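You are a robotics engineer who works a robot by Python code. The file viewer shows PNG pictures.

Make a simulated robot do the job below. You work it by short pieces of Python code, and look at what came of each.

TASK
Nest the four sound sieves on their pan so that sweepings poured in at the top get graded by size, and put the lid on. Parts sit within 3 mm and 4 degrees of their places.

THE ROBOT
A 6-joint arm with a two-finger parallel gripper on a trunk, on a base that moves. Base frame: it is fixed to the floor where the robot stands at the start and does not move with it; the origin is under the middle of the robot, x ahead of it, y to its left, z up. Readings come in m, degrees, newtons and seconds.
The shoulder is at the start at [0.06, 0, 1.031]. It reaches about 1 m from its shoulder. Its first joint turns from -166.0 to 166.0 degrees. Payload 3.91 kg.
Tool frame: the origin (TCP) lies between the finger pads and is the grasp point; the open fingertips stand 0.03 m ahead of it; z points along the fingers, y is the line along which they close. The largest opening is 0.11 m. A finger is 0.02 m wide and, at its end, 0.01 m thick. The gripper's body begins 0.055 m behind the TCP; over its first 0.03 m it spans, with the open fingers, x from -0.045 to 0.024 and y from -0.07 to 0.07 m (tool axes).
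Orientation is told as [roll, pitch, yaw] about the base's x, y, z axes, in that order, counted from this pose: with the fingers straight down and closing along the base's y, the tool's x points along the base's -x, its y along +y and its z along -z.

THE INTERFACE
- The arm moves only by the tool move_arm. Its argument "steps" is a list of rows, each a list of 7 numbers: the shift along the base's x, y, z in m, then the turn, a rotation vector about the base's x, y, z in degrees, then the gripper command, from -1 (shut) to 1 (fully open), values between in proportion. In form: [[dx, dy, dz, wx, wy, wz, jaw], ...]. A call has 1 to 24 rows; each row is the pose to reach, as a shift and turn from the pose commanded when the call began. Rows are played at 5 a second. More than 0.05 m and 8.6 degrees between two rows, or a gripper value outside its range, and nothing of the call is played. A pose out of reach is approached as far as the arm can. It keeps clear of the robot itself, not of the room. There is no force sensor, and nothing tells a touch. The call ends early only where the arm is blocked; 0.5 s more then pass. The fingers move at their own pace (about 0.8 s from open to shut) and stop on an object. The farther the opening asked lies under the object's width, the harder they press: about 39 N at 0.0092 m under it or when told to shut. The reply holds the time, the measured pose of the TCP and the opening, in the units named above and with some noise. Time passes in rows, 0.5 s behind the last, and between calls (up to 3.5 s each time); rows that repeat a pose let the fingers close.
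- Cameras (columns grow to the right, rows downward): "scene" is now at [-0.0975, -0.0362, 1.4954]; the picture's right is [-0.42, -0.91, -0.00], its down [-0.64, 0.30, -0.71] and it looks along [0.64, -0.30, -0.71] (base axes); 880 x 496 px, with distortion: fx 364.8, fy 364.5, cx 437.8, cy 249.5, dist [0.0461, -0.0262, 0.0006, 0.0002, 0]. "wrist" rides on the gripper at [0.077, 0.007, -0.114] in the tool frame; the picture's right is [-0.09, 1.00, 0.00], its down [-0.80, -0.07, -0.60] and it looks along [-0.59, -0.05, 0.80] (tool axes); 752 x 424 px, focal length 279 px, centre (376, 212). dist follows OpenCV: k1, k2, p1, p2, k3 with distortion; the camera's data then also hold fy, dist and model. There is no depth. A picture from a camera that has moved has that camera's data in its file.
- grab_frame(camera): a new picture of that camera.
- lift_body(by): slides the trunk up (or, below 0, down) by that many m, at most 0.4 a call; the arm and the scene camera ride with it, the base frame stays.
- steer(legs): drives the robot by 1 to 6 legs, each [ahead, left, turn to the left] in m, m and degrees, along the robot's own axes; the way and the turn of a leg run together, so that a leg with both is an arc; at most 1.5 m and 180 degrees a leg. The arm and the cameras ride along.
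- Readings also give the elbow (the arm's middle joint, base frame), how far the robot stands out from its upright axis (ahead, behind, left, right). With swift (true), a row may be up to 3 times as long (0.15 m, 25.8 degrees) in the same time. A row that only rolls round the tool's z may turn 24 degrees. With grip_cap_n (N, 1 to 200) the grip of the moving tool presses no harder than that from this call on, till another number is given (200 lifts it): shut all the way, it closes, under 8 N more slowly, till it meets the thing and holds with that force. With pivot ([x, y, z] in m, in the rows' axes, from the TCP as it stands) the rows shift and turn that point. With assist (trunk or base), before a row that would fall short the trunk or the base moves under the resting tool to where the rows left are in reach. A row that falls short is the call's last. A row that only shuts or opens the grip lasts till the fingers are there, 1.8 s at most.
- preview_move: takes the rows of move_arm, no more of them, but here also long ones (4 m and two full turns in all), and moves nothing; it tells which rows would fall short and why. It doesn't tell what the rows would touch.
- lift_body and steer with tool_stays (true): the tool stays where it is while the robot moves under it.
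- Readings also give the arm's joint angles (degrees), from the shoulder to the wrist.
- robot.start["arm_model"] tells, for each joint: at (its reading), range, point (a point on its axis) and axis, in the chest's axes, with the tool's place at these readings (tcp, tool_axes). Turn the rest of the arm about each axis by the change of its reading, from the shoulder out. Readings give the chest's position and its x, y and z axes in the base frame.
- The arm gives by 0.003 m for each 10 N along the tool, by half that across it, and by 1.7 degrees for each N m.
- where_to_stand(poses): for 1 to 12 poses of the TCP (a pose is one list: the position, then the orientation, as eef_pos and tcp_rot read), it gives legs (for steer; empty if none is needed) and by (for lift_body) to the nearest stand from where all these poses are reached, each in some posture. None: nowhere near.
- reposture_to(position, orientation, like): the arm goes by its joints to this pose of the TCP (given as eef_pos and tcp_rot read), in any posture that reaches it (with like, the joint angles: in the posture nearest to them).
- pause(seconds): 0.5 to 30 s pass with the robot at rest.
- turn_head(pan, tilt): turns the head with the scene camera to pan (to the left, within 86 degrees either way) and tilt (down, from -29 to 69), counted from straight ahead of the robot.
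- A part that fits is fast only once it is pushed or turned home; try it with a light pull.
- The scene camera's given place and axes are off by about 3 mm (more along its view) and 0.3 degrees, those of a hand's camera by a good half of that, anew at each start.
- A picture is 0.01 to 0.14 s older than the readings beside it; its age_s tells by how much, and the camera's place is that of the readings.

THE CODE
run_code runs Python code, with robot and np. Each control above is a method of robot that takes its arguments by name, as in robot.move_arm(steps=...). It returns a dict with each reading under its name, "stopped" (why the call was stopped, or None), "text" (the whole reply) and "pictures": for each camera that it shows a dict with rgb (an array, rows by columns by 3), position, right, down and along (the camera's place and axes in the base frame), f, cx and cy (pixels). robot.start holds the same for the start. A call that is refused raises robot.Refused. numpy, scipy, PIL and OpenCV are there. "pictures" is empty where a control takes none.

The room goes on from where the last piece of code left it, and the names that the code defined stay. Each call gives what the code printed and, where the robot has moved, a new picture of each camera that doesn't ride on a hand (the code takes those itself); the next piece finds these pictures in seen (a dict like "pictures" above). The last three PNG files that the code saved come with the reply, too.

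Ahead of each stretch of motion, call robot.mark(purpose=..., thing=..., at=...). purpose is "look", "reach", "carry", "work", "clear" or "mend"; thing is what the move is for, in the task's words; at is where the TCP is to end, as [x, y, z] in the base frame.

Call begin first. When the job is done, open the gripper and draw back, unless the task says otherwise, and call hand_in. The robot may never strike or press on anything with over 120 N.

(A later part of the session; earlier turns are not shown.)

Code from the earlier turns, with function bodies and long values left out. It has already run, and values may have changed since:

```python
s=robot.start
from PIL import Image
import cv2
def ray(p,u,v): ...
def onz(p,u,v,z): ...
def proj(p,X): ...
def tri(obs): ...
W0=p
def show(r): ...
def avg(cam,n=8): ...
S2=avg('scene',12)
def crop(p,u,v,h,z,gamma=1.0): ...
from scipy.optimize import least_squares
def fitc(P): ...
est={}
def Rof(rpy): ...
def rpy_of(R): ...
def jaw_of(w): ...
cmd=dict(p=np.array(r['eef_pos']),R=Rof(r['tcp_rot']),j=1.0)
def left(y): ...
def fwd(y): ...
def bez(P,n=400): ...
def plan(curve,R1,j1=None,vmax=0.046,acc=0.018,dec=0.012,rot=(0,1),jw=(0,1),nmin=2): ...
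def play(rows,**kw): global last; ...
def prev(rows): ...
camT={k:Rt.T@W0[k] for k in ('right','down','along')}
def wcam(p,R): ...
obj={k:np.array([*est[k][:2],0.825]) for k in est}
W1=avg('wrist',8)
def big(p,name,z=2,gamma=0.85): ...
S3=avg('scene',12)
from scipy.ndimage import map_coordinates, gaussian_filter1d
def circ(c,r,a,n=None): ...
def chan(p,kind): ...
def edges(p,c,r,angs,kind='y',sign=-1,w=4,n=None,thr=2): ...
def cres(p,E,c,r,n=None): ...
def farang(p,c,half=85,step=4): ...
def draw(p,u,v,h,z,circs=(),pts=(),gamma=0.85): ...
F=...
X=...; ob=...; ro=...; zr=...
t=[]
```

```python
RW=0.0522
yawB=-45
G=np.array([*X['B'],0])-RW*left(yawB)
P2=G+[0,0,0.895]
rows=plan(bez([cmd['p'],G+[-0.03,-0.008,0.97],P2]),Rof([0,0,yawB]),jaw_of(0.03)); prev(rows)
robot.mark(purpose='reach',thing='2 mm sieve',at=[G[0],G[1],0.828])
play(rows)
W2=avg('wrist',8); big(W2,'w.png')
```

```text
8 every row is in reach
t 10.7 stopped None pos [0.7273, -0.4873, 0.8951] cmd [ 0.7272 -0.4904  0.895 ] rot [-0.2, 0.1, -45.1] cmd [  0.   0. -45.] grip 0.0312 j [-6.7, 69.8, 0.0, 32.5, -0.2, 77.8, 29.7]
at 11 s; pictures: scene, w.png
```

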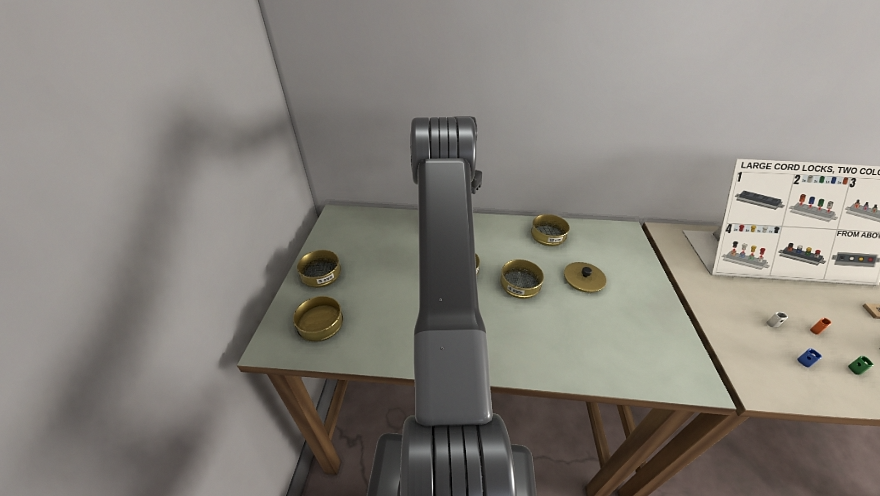

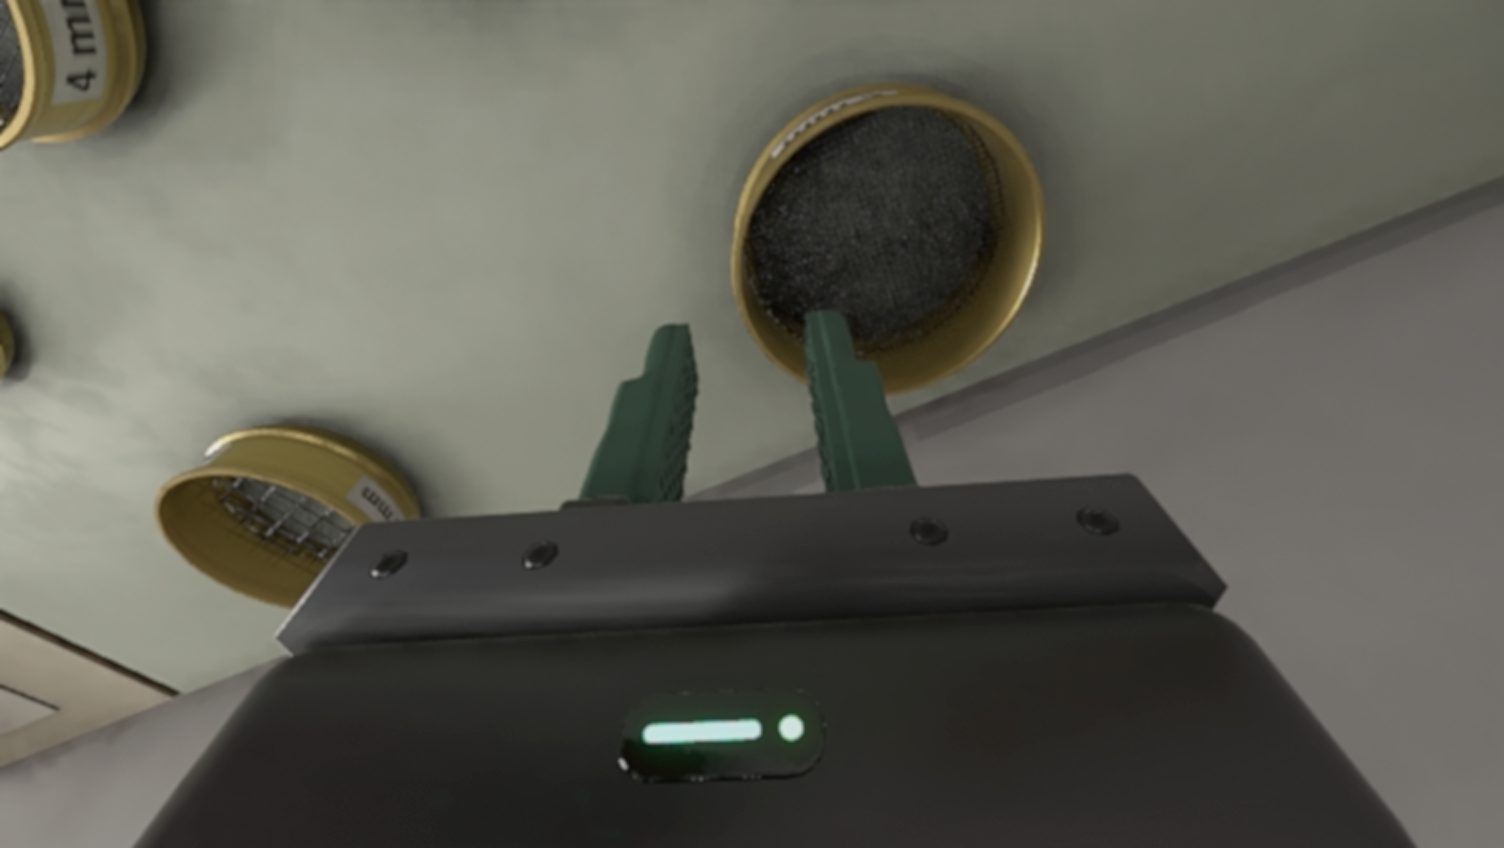

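```python
g=robot.grab_frame(camera='wrist'); print(g.keys())
def tcp_of(p):
    A=np.stack([p[k] for k in('right','down','along')],1); B=np.stack([camT[k] for k in('right','down','along')],1)
    U,_,Vt=np.linalg.svd(A@B.T); R=U@Vt
    return p['position']-R@camT['position'],R
for W in (W1,W2,g['pictures']['wrist']):
    a,b=tcp_of(W); print(a.round(4),rpy_of(b).round(2))
def fitrim(p,c,r,angs,ws=(8,4,2.5),free='xy',kind='y',sign=-1,n=None):
    c=np.array(c,float)
    for w in ws:
        E=edges(p,c,r,angs,kind,sign,w=w,n=n)
        if free=='xy': f=least_squares(lambda x:cres(p,E,[*x,c[2]],r,n),c[:2],loss='soft_l1',f_scale=0.4,x_scale=.001); c[:2]=f.x
        elif free=='xyz': f=least_squares(lambda x:cres(p,E,x,r,n),c,loss='soft_l1',f_scale=0.4,x_scale=.001); c=f.x
        elif free=='xyr': f=least_squares(lambda x:cres(p,E,[*x[:2],c[2]],x[2],n),[*c[:2],r],loss='soft_l1',f_scale=0.4,x_scale=.001); c[:2]=f.x[:2]; r=f.x[2]
    return c,r,E,np.std(f.fun)
c0=[*X['B'],zr]
angs=np.r_[np.arange(-35,95,3),np.arange(-135,-72,3)]
for fr in('xy','xyz','xyr'):
    c,rr,E,e=fitrim(W2,c0,ro,angs,free=fr); print(fr,c.round(4),round(rr,4),round(e,2))
u,v=proj(W2,c)[0]
ci,ri,Ei,e=fitrim(W2,c,rr-0.003,np.arange(110,230,3),ws=(3,2),free='xyr',kind='r',sign=1); print('inner',ci.round(4),ri,e)
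Image.fromarray(np.hstack([draw(W2,u,v,90,4.5,[(c,rr)],[E,Ei]),crop(W2,45,45,45,9)])).save('a.png')
```

```text
dict_keys(['stopped', 'text', 'taken', 'pictures'])
[ 0.5368 -0.5379  1.0107] [ 1.000e-02 -2.100e-01 -2.823e+01]
[ 0.7302 -0.4877  0.895 ] [ -0.24   0.1  -45.17]
[ 0.7302 -0.4877  0.895 ] [ -0.24   0.1  -45.17]
xy [ 0.7617 -0.4537  0.8186] 0.0537 0.49
xyz [ 0.7604 -0.4533  0.8202] 0.0537 0.28
xyr [ 0.7612 -0.4535  0.8186] 0.0542 0.28
inner [ 0.7625 -0.4537  0.8186] 0.05192319921161494 0.13581764591827886
at 11 s; pictures: a.png
```

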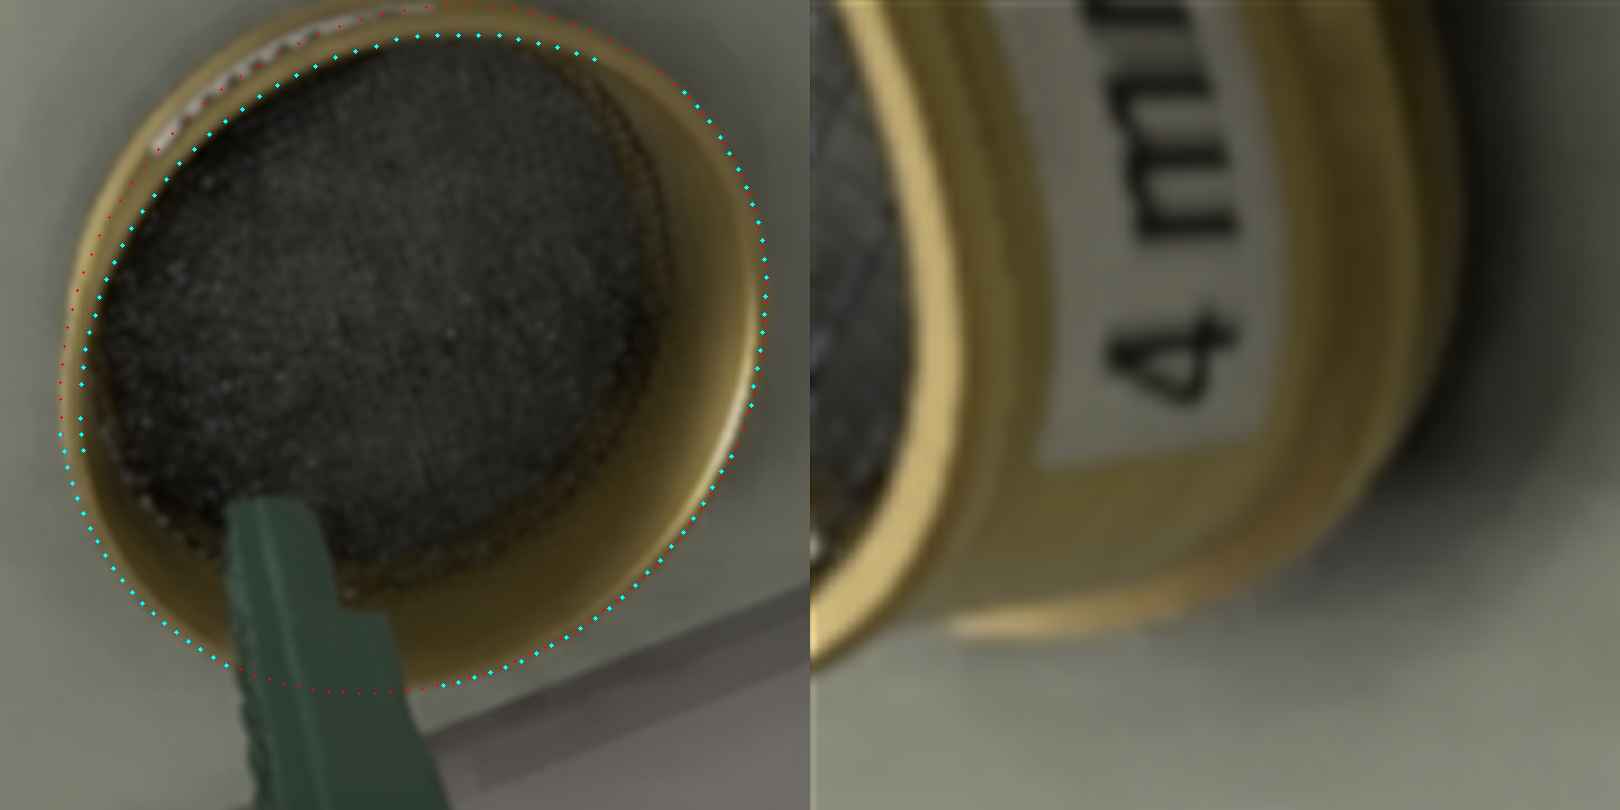

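```python
for W,pp,rp in ((W0,s['eef_pos'],s['tcp_rot']),(W1,[0.5347,-0.5366,1.0119],[0.1,0,-28.1]),(W2,[0.7273,-0.4873,0.8951],[-0.2,0.1,-45.1])):
    _,Rr=tcp_of(W); print((Rr.T@(W['position']-pp)).round(4))
camT['position']=np.array([0.077,0.007,-0.114])
pt,Rt=tcp_of(W2); print(pt,rpy_of(Rt))
def tool2w(p,q):
    a,R=tcp_of(p); return a+np.atleast_2d(q)@R.T
tips=tool2w(W2,[[x,y,z] for x in(0.01,-0.01) for y in(-0.0256,-0.0156,0.0156,0.0256) for z in (0.03,)])
im=draw(W2,375,190,70,7,[],[proj(W2,tips)])
cB,rB,E,e=fitrim(W2,c0,ro,angs,free='xyz')
u,v=proj(W2,cB)[0]
im2=draw(W2,u,v,90,980/180,[([*cB[:2],z],0.051) for z in(0.80,0.79,0.78)],gamma=0.6)
Image.fromarray(np.hstack([im,cv2.resize(im2,(980,980))])).save('a.png')
```

```text
[ 0.0792  0.0063 -0.115 ]
[ 0.0768  0.0061 -0.1138]
[ 0.0769  0.0081 -0.1149]
[ 0.72814498 -0.48664791  0.89600199] [ -0.24086757   0.09569073 -45.17185808]
at 11 s; pictures: a.png
```

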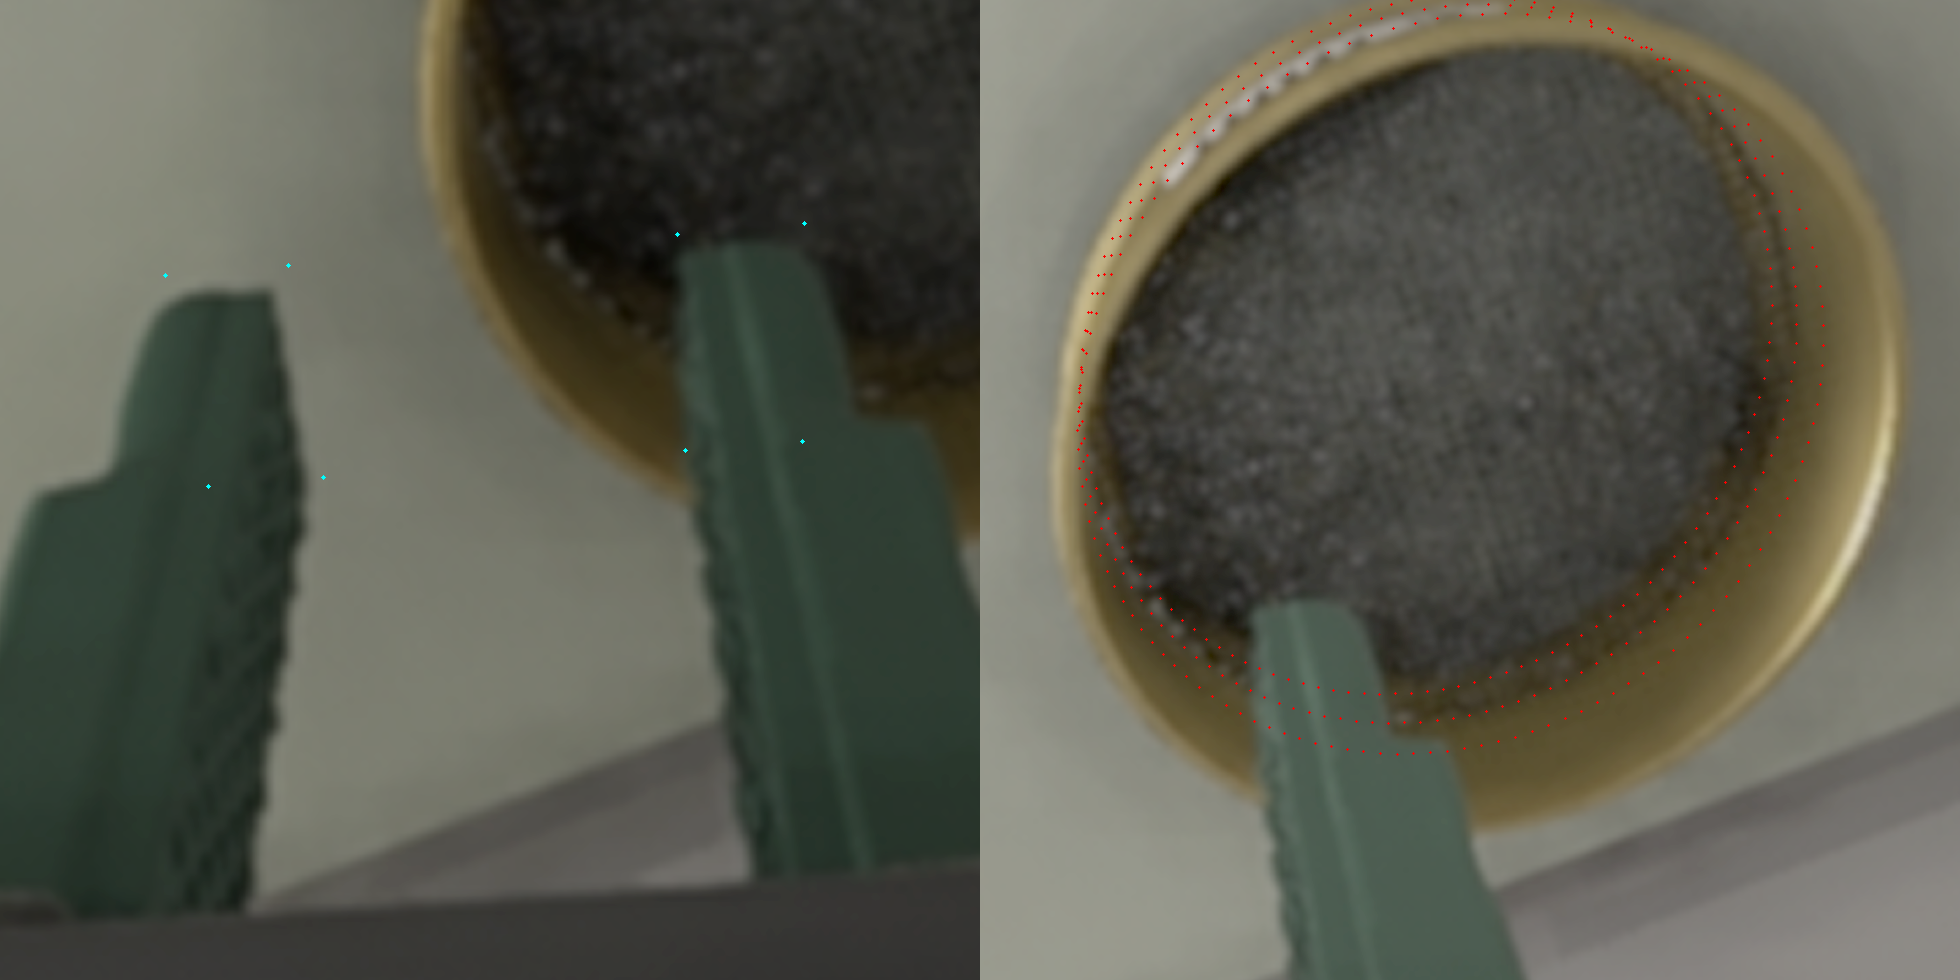

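```python
def here():
    p=robot.grab_frame(camera='wrist')['pictures']['wrist']; return tcp_of(p)
def line(P,n=50): return np.linspace(cmd['p'],P,n)
cB=np.array([0.7608,-0.4534,0.8195])
Gt=np.array([*(cB[:2]-0.0514*left(yawB)[:2]),0.8285])
off=here()[0]-cmd['p']; print(off)
Pc=Gt-off*np.array([0.7,0.7,1])
rows=plan(bez([cmd['p'],Pc+[0,0,0.04],Pc]),cmd['R'],jaw_of(0.022),acc=0.014,dec=0.007)
rows+=[rows[-1][:6]+[-1]]
play(rows)
W3=avg('wrist',8); big(W3,'w.png'); a,b=tcp_of(W3); print(a,a-cmd['p'],rpy_of(b))
```

```text
[0.00090346 0.00379702 0.00100199]
t 12.7 stopped None pos [0.7262, -0.4901, 0.8278] cmd [ 0.7238 -0.4924  0.8275] rot [0.2, 0.1, -45.1] cmd [  0.   0. -45.] grip 0.0031 j [-6.3, 74.3, 0.0, 34.1, 0.2, 71.5, 29.2]
[ 0.72465492 -0.4898463   0.8281513 ] [0.00083263 0.0025569  0.0006533 ] [  0.19572234   0.09346098 -45.18076092]
at 13 s; pictures: scene, w.png
```

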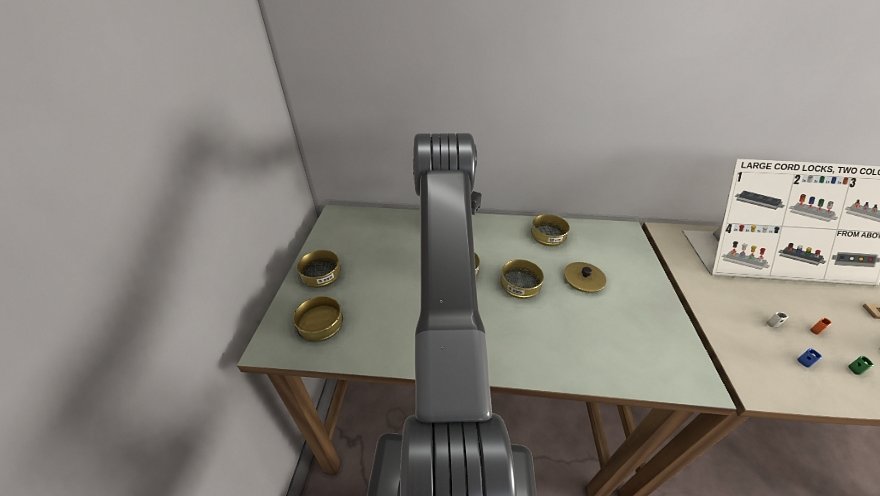

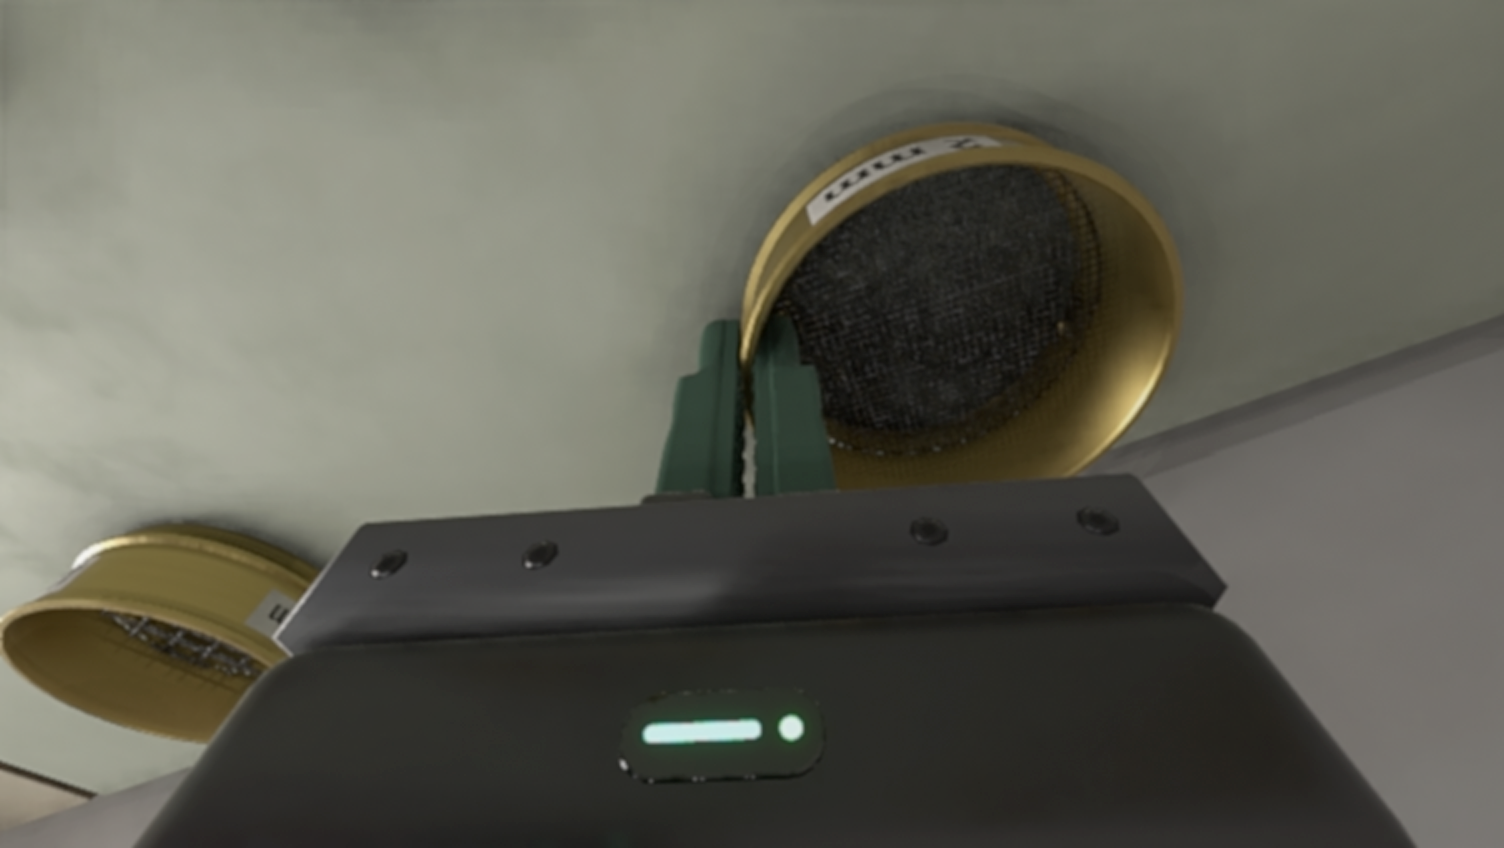

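```python
def held_edges(p,c,yaw,ro,ri,w,n=None):
    Eo=edges(p,c,ro,yaw+np.arange(45,150,3),'y',-1,w=w,n=n)
    Ei=edges(p,c,ri,yaw+np.arange(160,243,3),'r',1,w=w,n=n)
    return Eo,Ei
c=cB.copy(); ro=0.054; ri=0.0512
for w in (6,3,2):
    Eo,Ei=held_edges(W3,c,-45,ro,ri,w)
    Eo2=edges(W2,c,ro,angs,'y',-1,w=w); Ei2=edges(W2,c,ri,np.arange(115,215,3),'r',1,w=w)
    f=least_squares(lambda x:np.r_[cres(W3,Eo,x[:3],x[3]),cres(W3,Ei,x[:3],x[4]),cres(W2,Eo2,[*x[5:7],x[2]],x[3]),cres(W2,Ei2,[*x[5:7],x[2]],x[4]),(x[:2]-x[5:7])*2000],[*c,ro,ri,*c[:2]],loss='soft_l1',f_scale=.4,x_scale=.001)
    c=f.x[:3];ro,ri=f.x[3:5]; print(f.x.round(4),np.std(f.fun))
a,Rr=tcp_of(W3); print('in tool',Rr.T@(c-a))
u,v=proj(W3,c)[0]
im=draw(W3,u+10,v-20,125,4,[(c,ro)],[Eo,Ei])
im2=cv2.resize(crop(W3,85,310,90,5,0.7)[::-1,::-1],(1000,1000))
Image.fromarray(np.hstack([im,im2])).save('a.png')
```

```text
[ 0.7554 -0.4535  0.828   0.0513  0.0488  0.7576 -0.4523] 1.7958433901085709
[ 0.7586 -0.4535  0.8263  0.0508  0.0511  0.759  -0.4542] 0.9980945825609951
[ 0.7585 -0.4537  0.8263  0.051   0.0511  0.7591 -0.4538] 0.7456168998064852
in tool [0.00173313 0.04950062 0.00203765]
at 13 s; pictures: a.png
```

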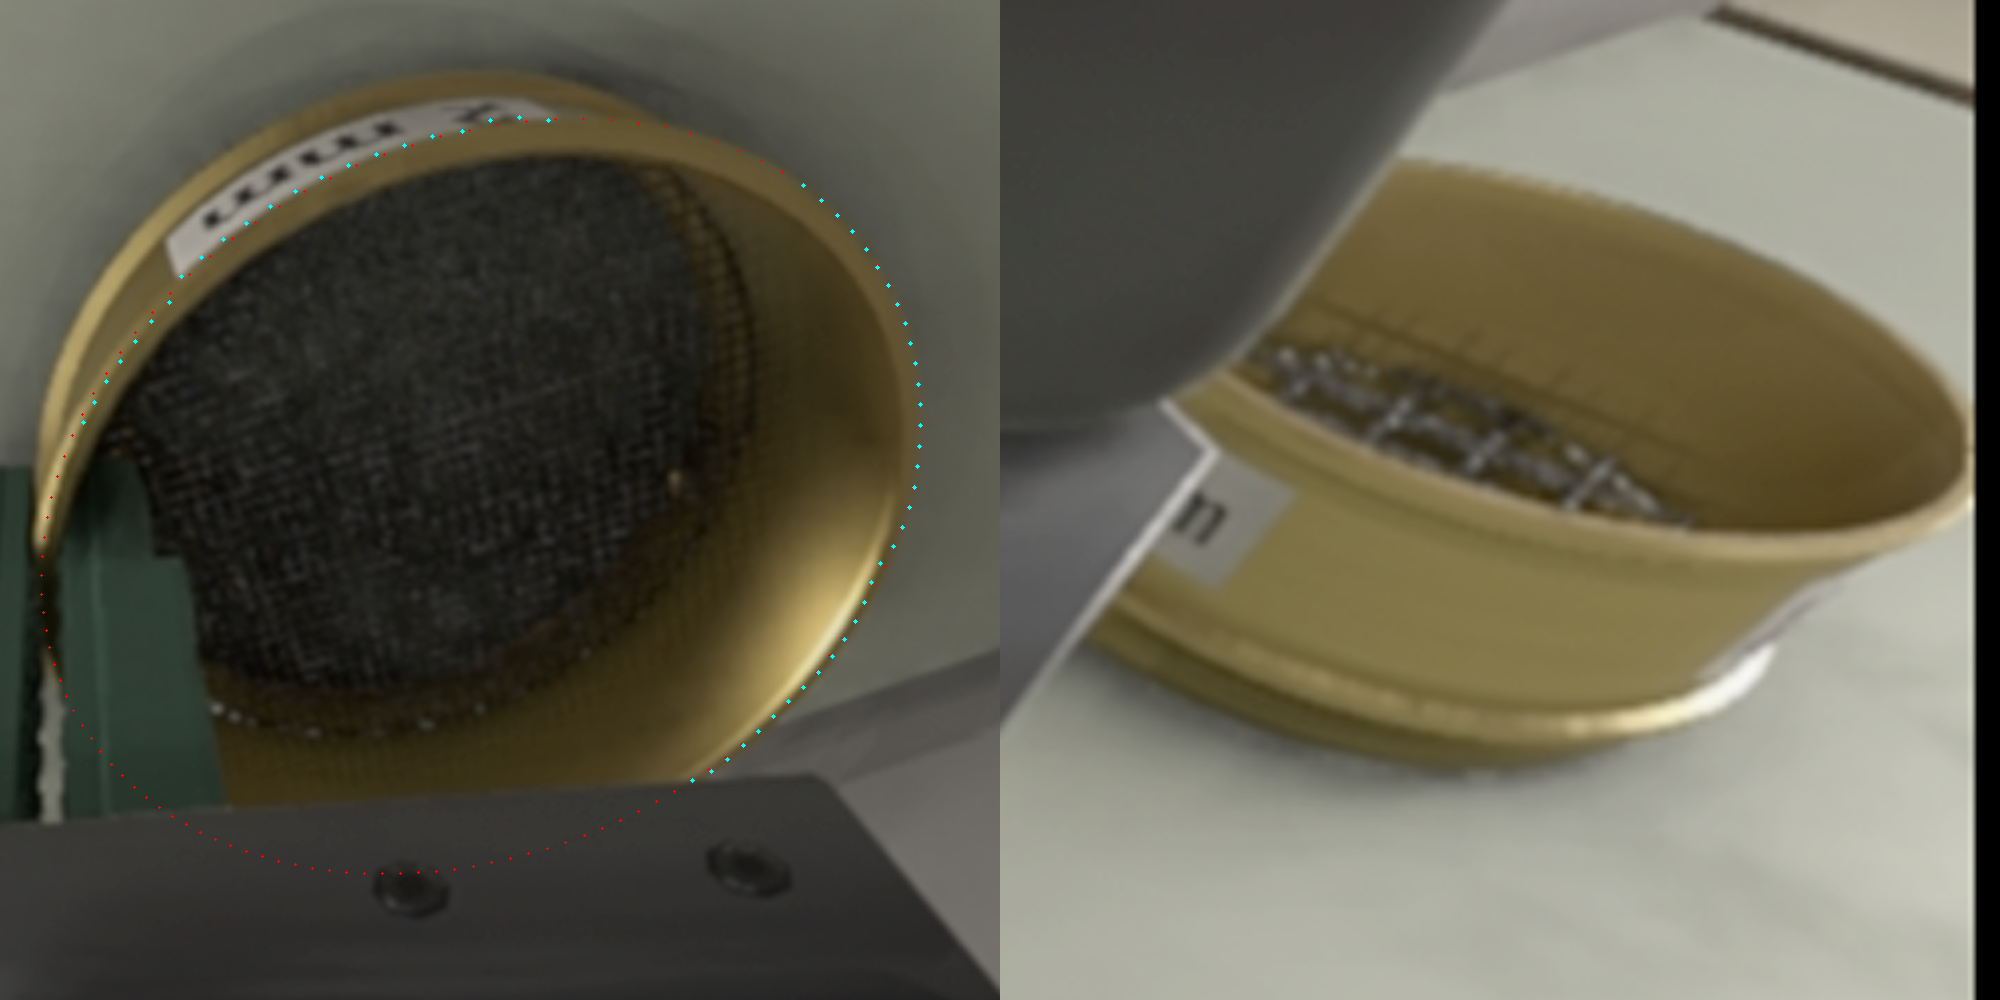

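```python
c=np.array([0.7585,-0.4537,0.8245]); ro=0.052; ri=0.0485
for w in (5,3,2):
    Eo,Ei=held_edges(W3,c,-45,ro,ri,w)
    Eo2=edges(W2,c,ro,angs,'y',-1,w=w); Ei2=edges(W2,c,ri,np.arange(115,215,3),'r',1,w=w)
    f=least_squares(lambda x:np.r_[cres(W3,Eo,x[:3],x[3]),cres(W3,Ei,x[:3],x[4]),cres(W2,Eo2,[*x[5:7],x[2]],x[3]),cres(W2,Ei2,[*x[5:7],x[2]],x[4]),(x[:2]-x[5:7])*2000],[*c,ro,ri,*c[:2]],loss='soft_l1',f_scale=.4,x_scale=.001)
    c=f.x[:3];ro,ri=f.x[3:5]; print(f.x.round(4),np.std(f.fun))
a,Rr=tcp_of(W3); print('in tool',Rr.T@(c-a))
u,v=proj(W3,c)[0]
im=draw(W3,u+10,v-20,125,4,[(c,ro)],[Eo,Ei])
u,v=proj(W2,c)[0]
im2=draw(W2,u,v,100,5,[([*f.x[5:7],c[2]],ro)],[Eo2,Ei2])
Image.fromarray(np.hstack([im,im2])).save('a.png')
```

```text
[ 0.7611 -0.4549  0.8225  0.053   0.0498  0.7596 -0.4529] 0.7812154731664344
[ 0.761  -0.4547  0.8229  0.0527  0.0497  0.7596 -0.4532] 0.5317862398506978
[ 0.7609 -0.4547  0.8231  0.0526  0.0497  0.7597 -0.4534] 0.5120175808421039
in tool [-0.00057167  0.05045654  0.00517487]
at 13 s; pictures: a.png
```

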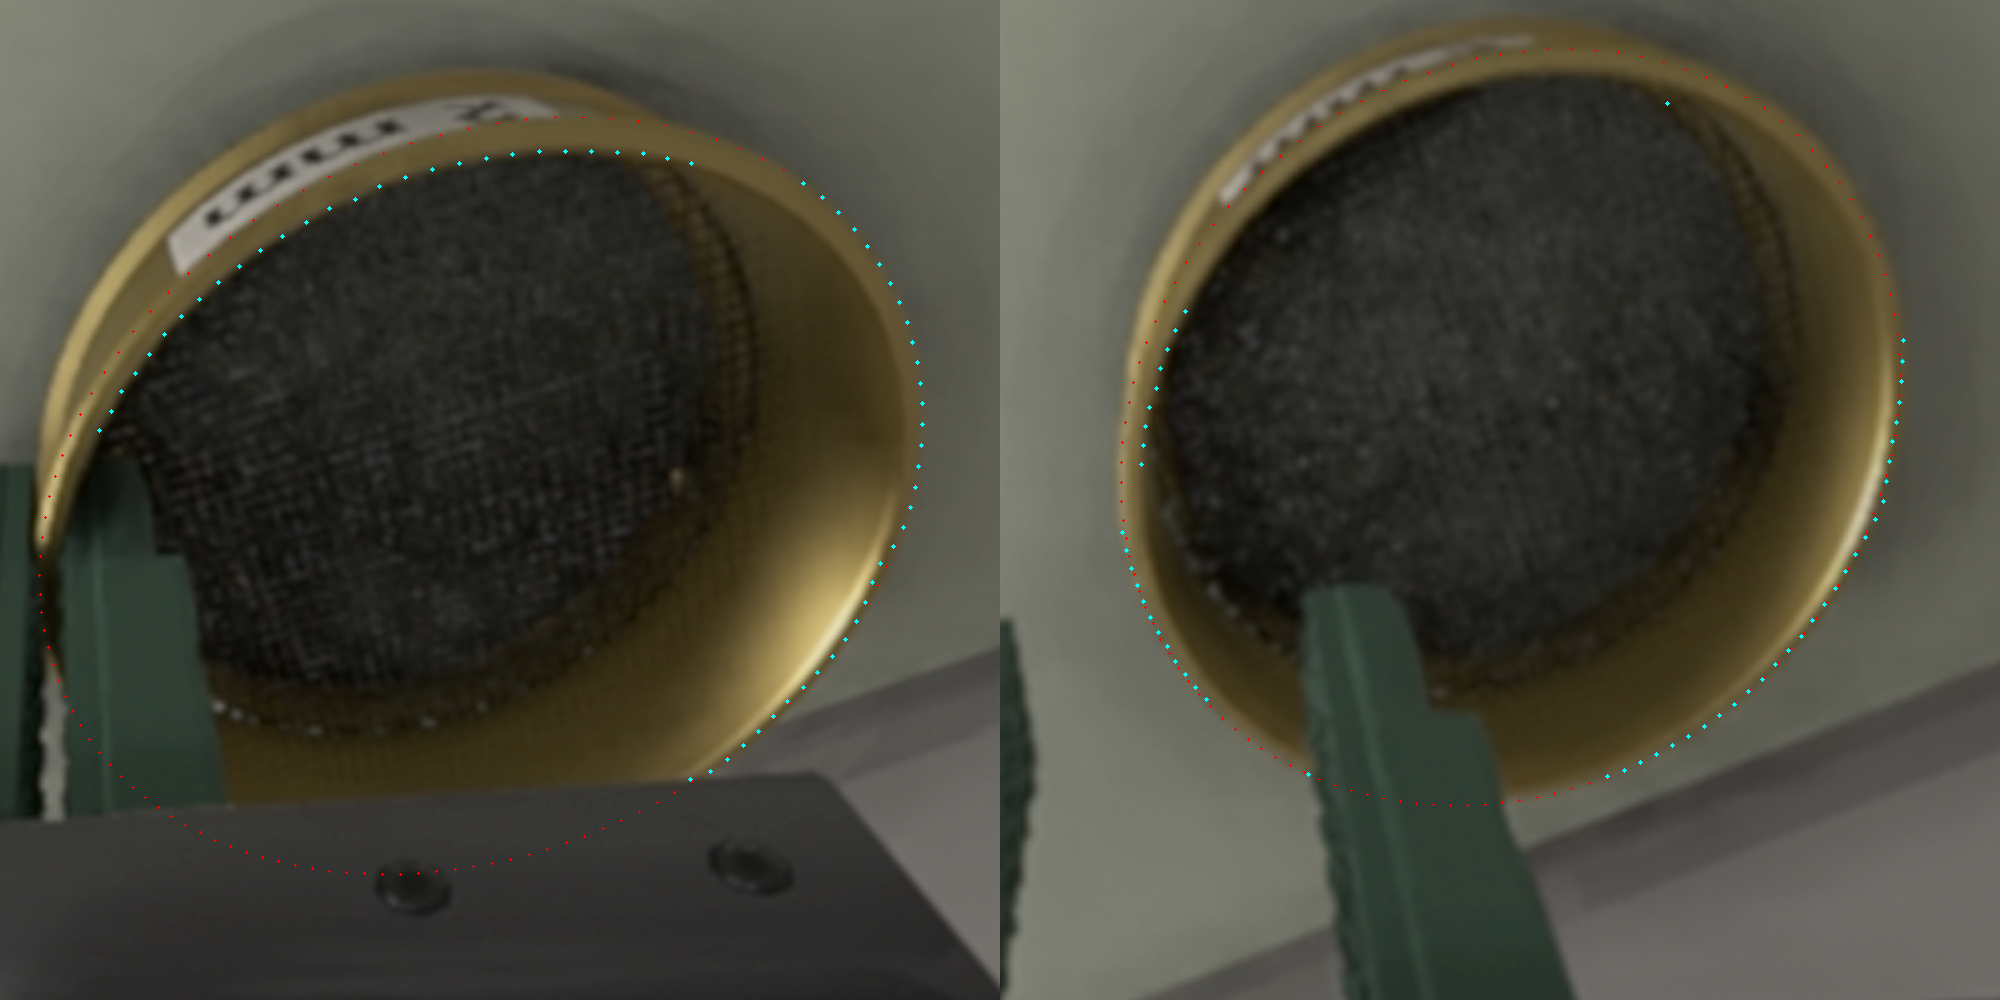

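```python
RO,RI=0.0527,0.0497; ZR=0.823
S4=avg('scene',12)
def fit_scene(p,c,r=RO):
    c=np.array(c,float)
    for w in (3,2,1.5):
        Eo=edges(p,c,r,farang(p,c,88),'y',-1,w=w)
        f=least_squares(lambda x:cres(p,Eo,[*x,c[2]],r),c[:2],loss='soft_l1',f_scale=.4,x_scale=.001); c[:2]=f.x
    return c,np.std(f.fun)
for k,z in (('pan',0.816),('A',ZR),('B',ZR),('C',ZR),('D',ZR),('E',ZR)):
    c0=onz(S2,*proj(S2,[*est[k][:2],0.83])[0],z); cc,e=fit_scene(S2,c0); obj[k]=cc; print(k,cc.round(4),round(e,2))
for k in 'CD':
    cc,_,E,e=fitrim(W1,[*X[k],ZR],RO,farang(W1,X[k],100)); print(k,'wrist',cc.round(4),e)
hold=np.array([-0.0006,0.0505,0.005])
yawS=-5
Pfin=obj['pan']+[0.001,-0.002,0]-0.0505*left(yawS)
P4=Pfin-0.15*left(yawS)+0.005*fwd(yawS); P4[2]=0.925
print(P4,proj(wcam(P4,Rof([0,0,yawS])),obj['pan']))
p0=cmd['p']
rows=plan(bez([p0,p0+[0,0,0.09],p0+[-0.03,0.02,0.12],P4-0.12*left(yawS)+[0.05,0,0.01],P4]),Rof([0,0,yawS]),rot=(0.15,1),acc=0.012); prev(rows)
robot.mark(purpose='carry',thing='2 mm sieve onto the pan',at=[Pfin[0],Pfin[1],0.853])
play(rows)
W4=avg('wrist',8); big(W4,'w.png'); a,b=tcp_of(W4); print(a,a-cmd['p'],rpy_of(b))
```

```text
pan [ 0.5075 -0.058   0.816 ] 0.15
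A [ 0.6716 -0.0714  0.823 ] 0.12
B [ 0.7611 -0.4501  0.823 ] 0.12
C [ 0.5708 -0.4339  0.823 ] 0.13
D [ 0.4769 -0.5716  0.823 ] 0.12
E [ 0.6342 -0.7444  0.823 ] 0.17
C wrist [ 0.5703 -0.4381  0.823 ] 0.2084635166454446
D wrist [ 0.4773 -0.5757  0.823 ] 0.16013592931929335
[ 0.49601933 -0.26013647  0.925     ] [[641.09328952  93.7854203 ]]
12 every row is in reach
t 15.5 stopped None pos [0.4975, -0.2582, 0.9267] cmd [ 0.496  -0.2601  0.925 ] rot [-0.1, 0.3, -5.1] cmd [ 0.  0. -5.] grip 0.0 j [-26.7, 36.2, 0.0, 95.3, -0.1, 48.8, 9.7]
[ 0.49649077 -0.25860177  0.92691664] [0.00047145 0.0015347  0.00191664] [-0.13910284  0.37437646 -5.15731518]
at 16 s; pictures: scene, w.png
```

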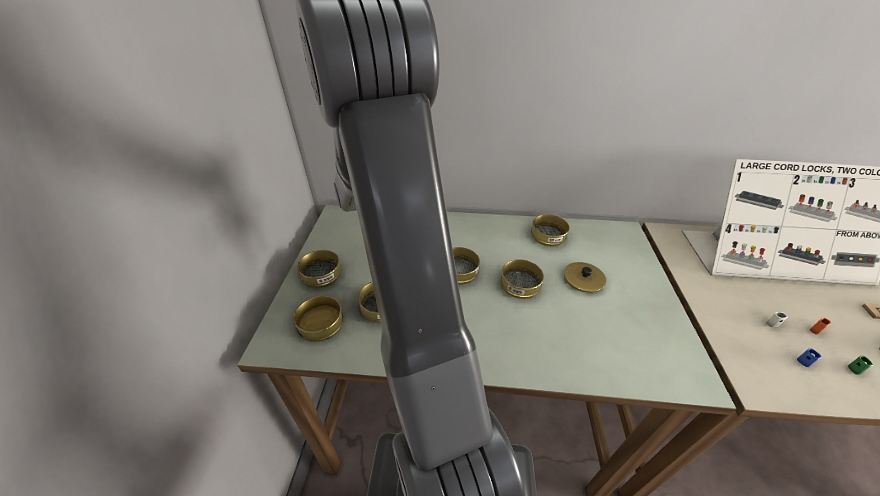

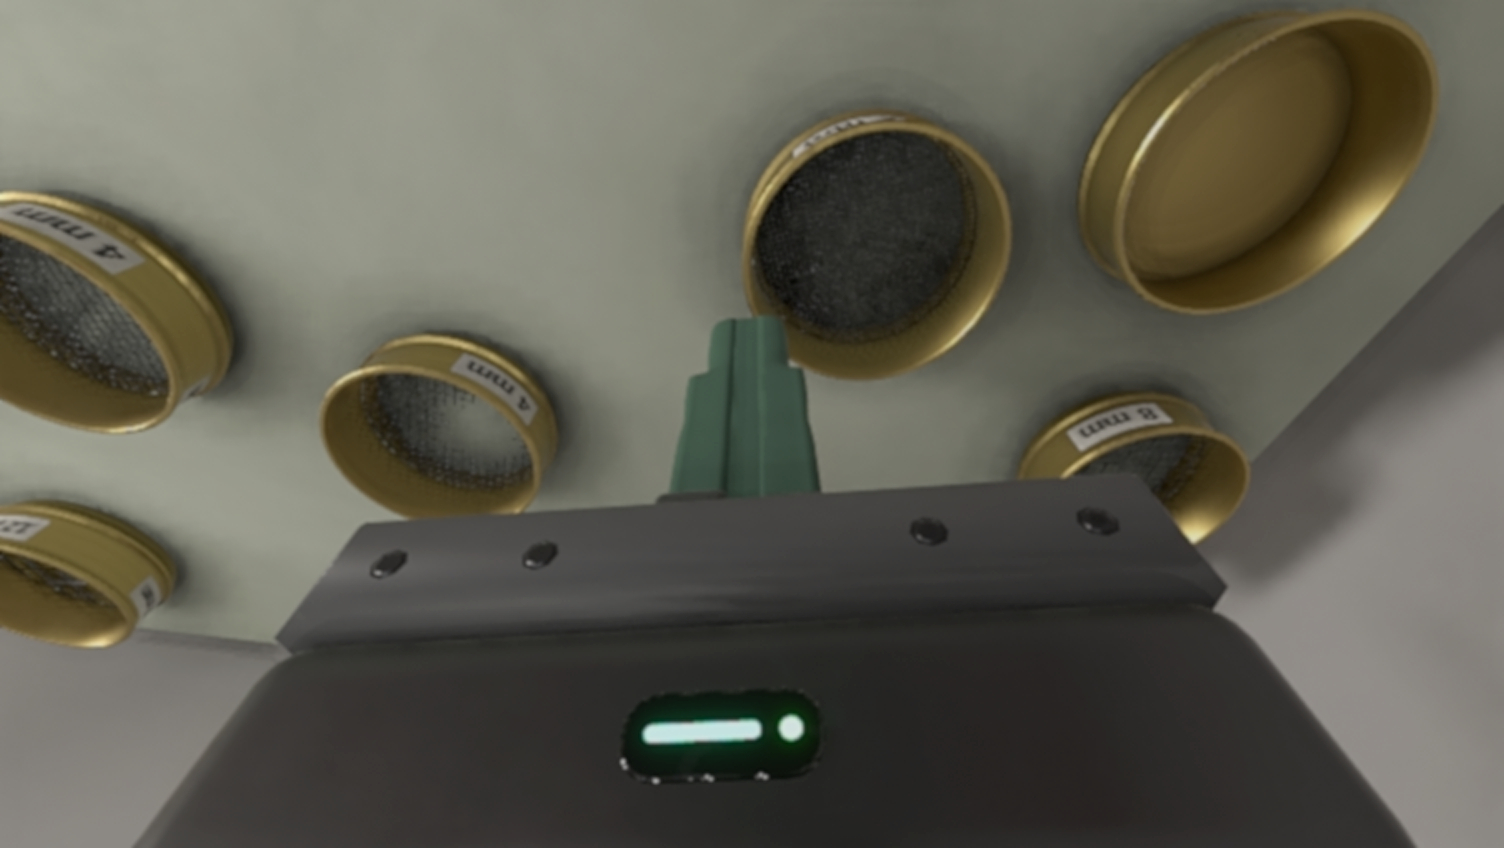

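```python
def fitfull(p,c,ws=(7,4,2),ro=None,ri=None,fix_z=False,mask=None,inner=60,outer=95):
    """outer edge on the far side and inner edge on the near side of a level rim"""
    c=np.array(c,float); ro=ro or RO; ri=ri or RI
    for w in ws:
        Eo=edges(p,c,ro,farang(p,c,outer,3),'y',-1,w=w,thr=3); Ei=edges(p,c,ri,farang(p,c,inner,3)+180,'r',1,w=min(w,3),thr=3) if inner else np.zeros((0,2))
        if mask: Eo=Eo[[mask(*e) for e in Eo]]; Ei=Ei[[mask(*e) for e in Ei]] if len(Ei) else Ei
        def F(x):
            cc=[*x[:2],c[2] if fix_z else x[2]]
            return np.r_[cres(p,Eo,cc,ro),cres(p,Ei,cc,ri) if (len(Ei) and w<5) else [],(x[2]-c[2])*(1e3 if fix_z else 1)]
        f=least_squares(F,c,loss='cauchy',f_scale=.4,x_scale=.001); c=np.array([*f.x[:2],c[2] if fix_z else f.x[2]])
    return c,Eo,Ei,np.median(np.abs(f.fun))
nofing=lambda u,v: not(325<u<420 and v>152) and v<232
c0=np.mean([onz(W4,u/2,v/2,ZR) for u,v in((743,260),(1011,235),(880,122),(860,380))],0)
cB2,Eo,Ei,e=fitfull(W4,c0,mask=nofing); print('B',cB2.round(4),e)
c0=obj['pan']+[0.001,-0.004,0]
cP,Eo2,Ei2,e=fitfull(W4,c0,inner=0,outer=100); print('pan',cP.round(4),e)
cC,Eo3,Ei3,e=fitfull(W4,[0.5703,-0.4381,ZR],mask=lambda u,v:v<252); print('C',cC.round(4),e)
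u,v=proj(W4,cB2)[0]; im=draw(W4,u,v,80,5,[(cB2,RO)],[Eo,Ei])
u,v=proj(W4,cP)[0]; im2=draw(W4,u-8,v,100,4,[(cP,RO),(cP,RI)],[Eo2])
Image.fromarray(np.hstack([im,im2])).save('a.png')
Image.fromarray(np.hstack([crop(W4,62,155,70,6,0.8)[::-1,::-1],crop(W4,220,212,70,6,0.8)[::-1,::-1]])).save('b.png')
```

```text
B [ 0.5096 -0.2112  0.8232] 0.18824186787386527
pan [ 0.5049 -0.0642  0.818 ] 0.11462103952452282
C [ 0.5699 -0.4366  0.8227] 0.09089282748009037
at 16 s; pictures: a.png, b.png
```

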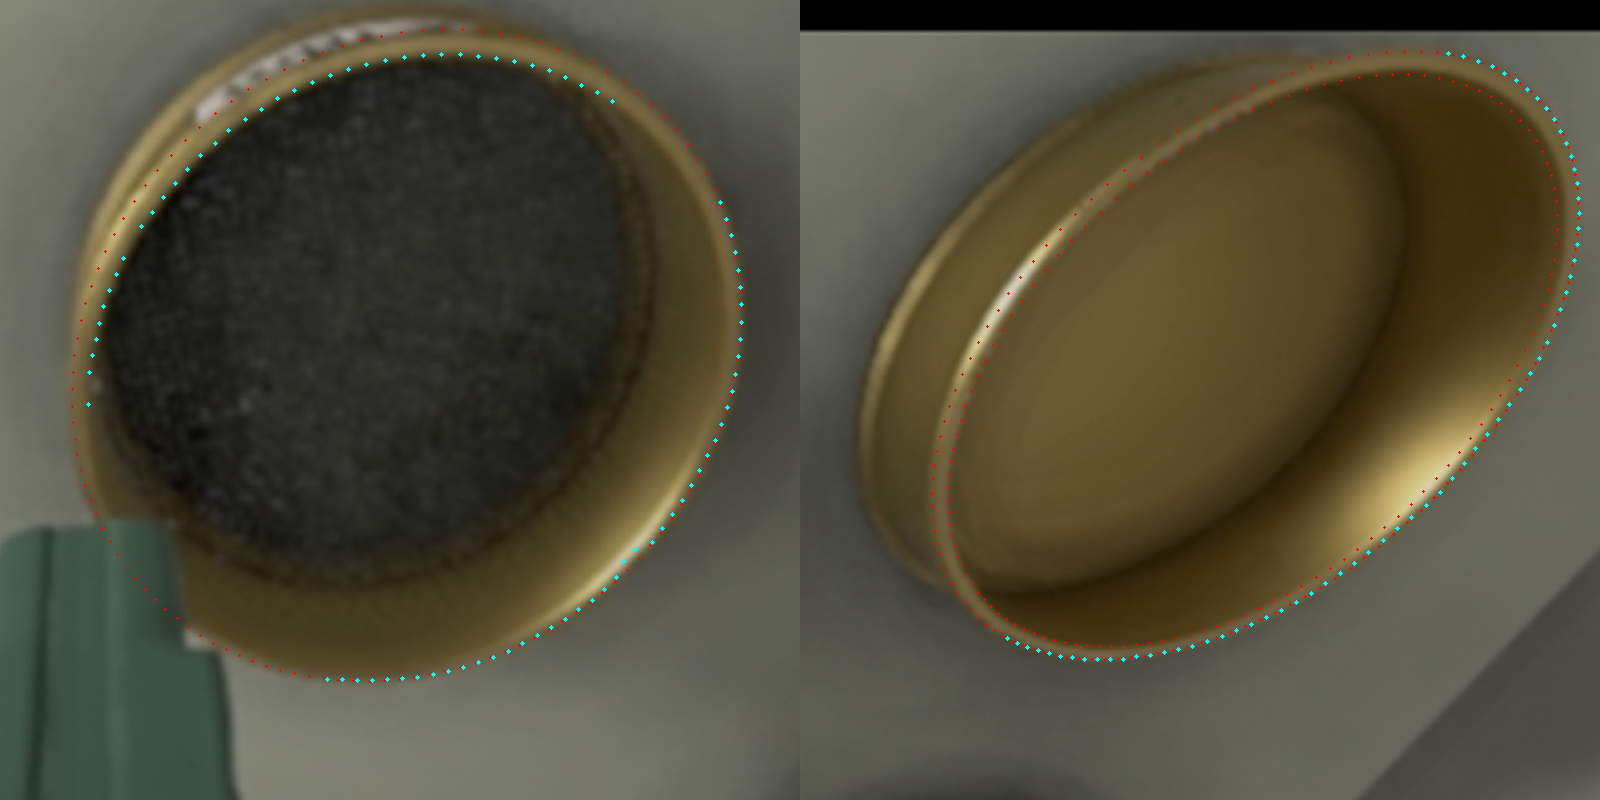

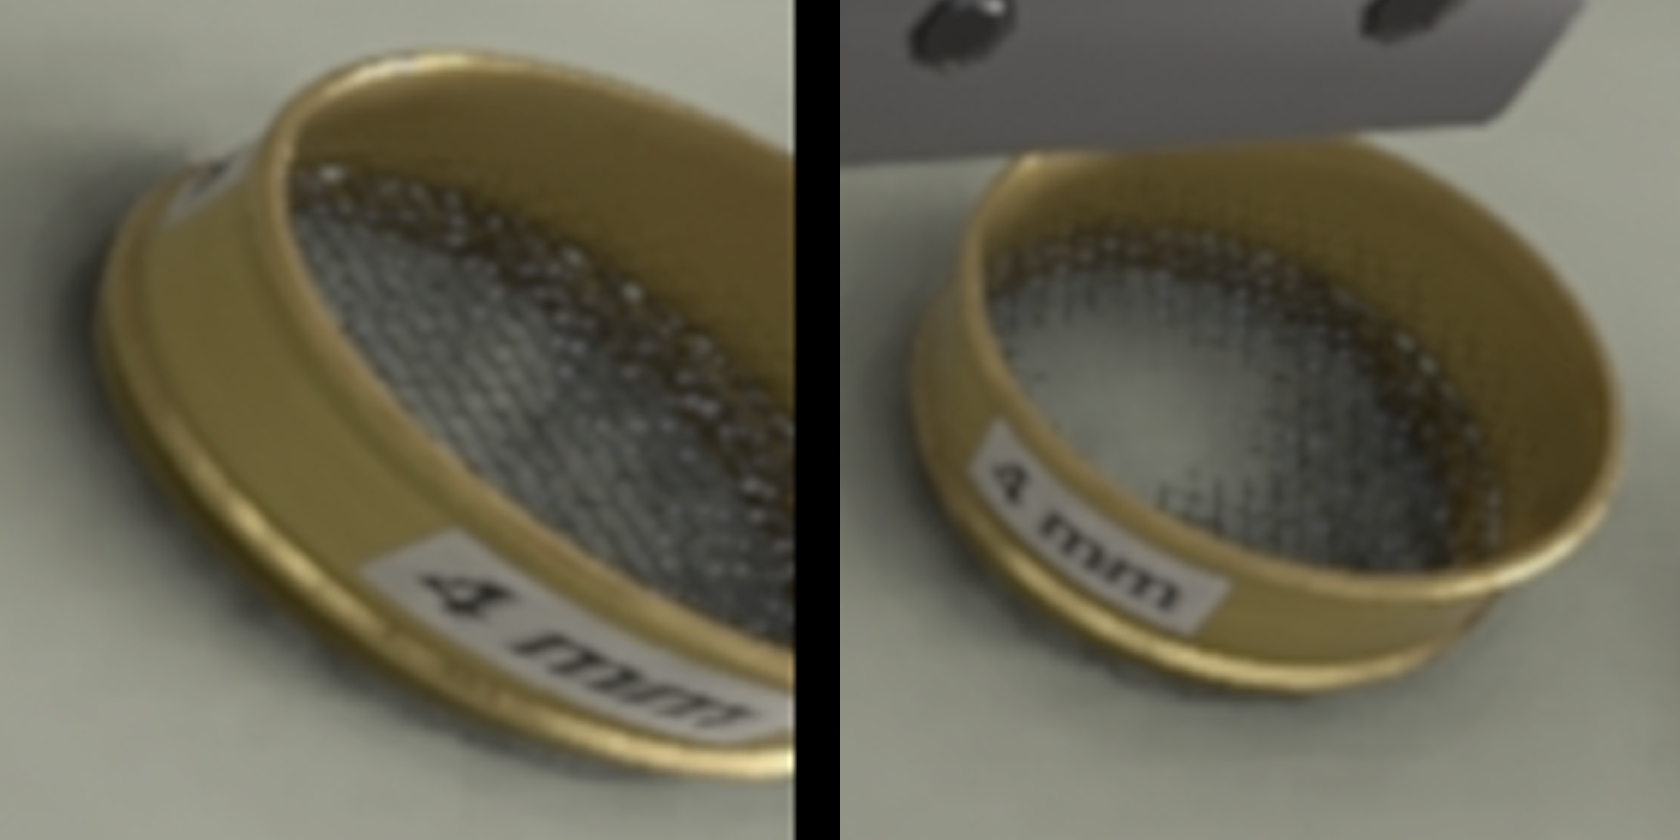

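```python
for nm,p,cc,hw in (('pan',W4,cP,70),('C',W4,cC,68)):
    z=0.783 if nm=='pan' else 0.79; rr=0.053
    for w in (5,3,2):
        E=edges(p,[*cc[:2],z],rr,farang(p,cc,hw,3)+180,'y',-1,w=w)
        f=least_squares(lambda x:cres(p,E,[*cc[:2],x[0]],x[1]),[z,rr],loss='cauchy',f_scale=.4,x_scale=.001); z,rr=f.x
    print(nm,'foot bead',f.x.round(4),np.std(f.fun))
off=here()[0]-cmd['p']
Ph=np.array([*cB2[:2],0.866])+0.0005*left(yawS)-np.array([0.0005,0.0018,0.0012])
p0=cmd['p']
rows=plan(bez([p0,[Ph[0],Ph[1],0.915],Ph]),cmd['R'],1.0,acc=0.01,dec=0.007,jw=(0,0.5)); print(len(rows))
robot.mark(purpose='mend',thing='2 mm sieve that slipped',at=[cB2[0],cB2[1],0.831])
play(rows)
W5=avg('wrist',8); big(W5,'w.png'); a,b=tcp_of(W5); print(a,a-cmd['p'],rpy_of(b))
```

```text
pan foot bead [0.7863 0.0528] 0.09191262938167816
C foot bead [0.7909 0.0528] 0.3195663543757527
6
t 17.5 stopped None pos [0.5091, -0.2112, 0.8641] cmd [ 0.5092 -0.2125  0.8648] rot [-0.2, 0.2, -5.1] cmd [ 0.  0. -5.] grip 0.11 j [-32.4, 44.0, 0.0, 94.9, -0.2, 41.2, 15.5]
[ 0.50828301 -0.21194669  0.86493652] [-0.0009067   0.00056497  0.00013652] [-0.12411506  0.28298606 -5.12558916]
at 18 s; pictures: scene, w.png
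```

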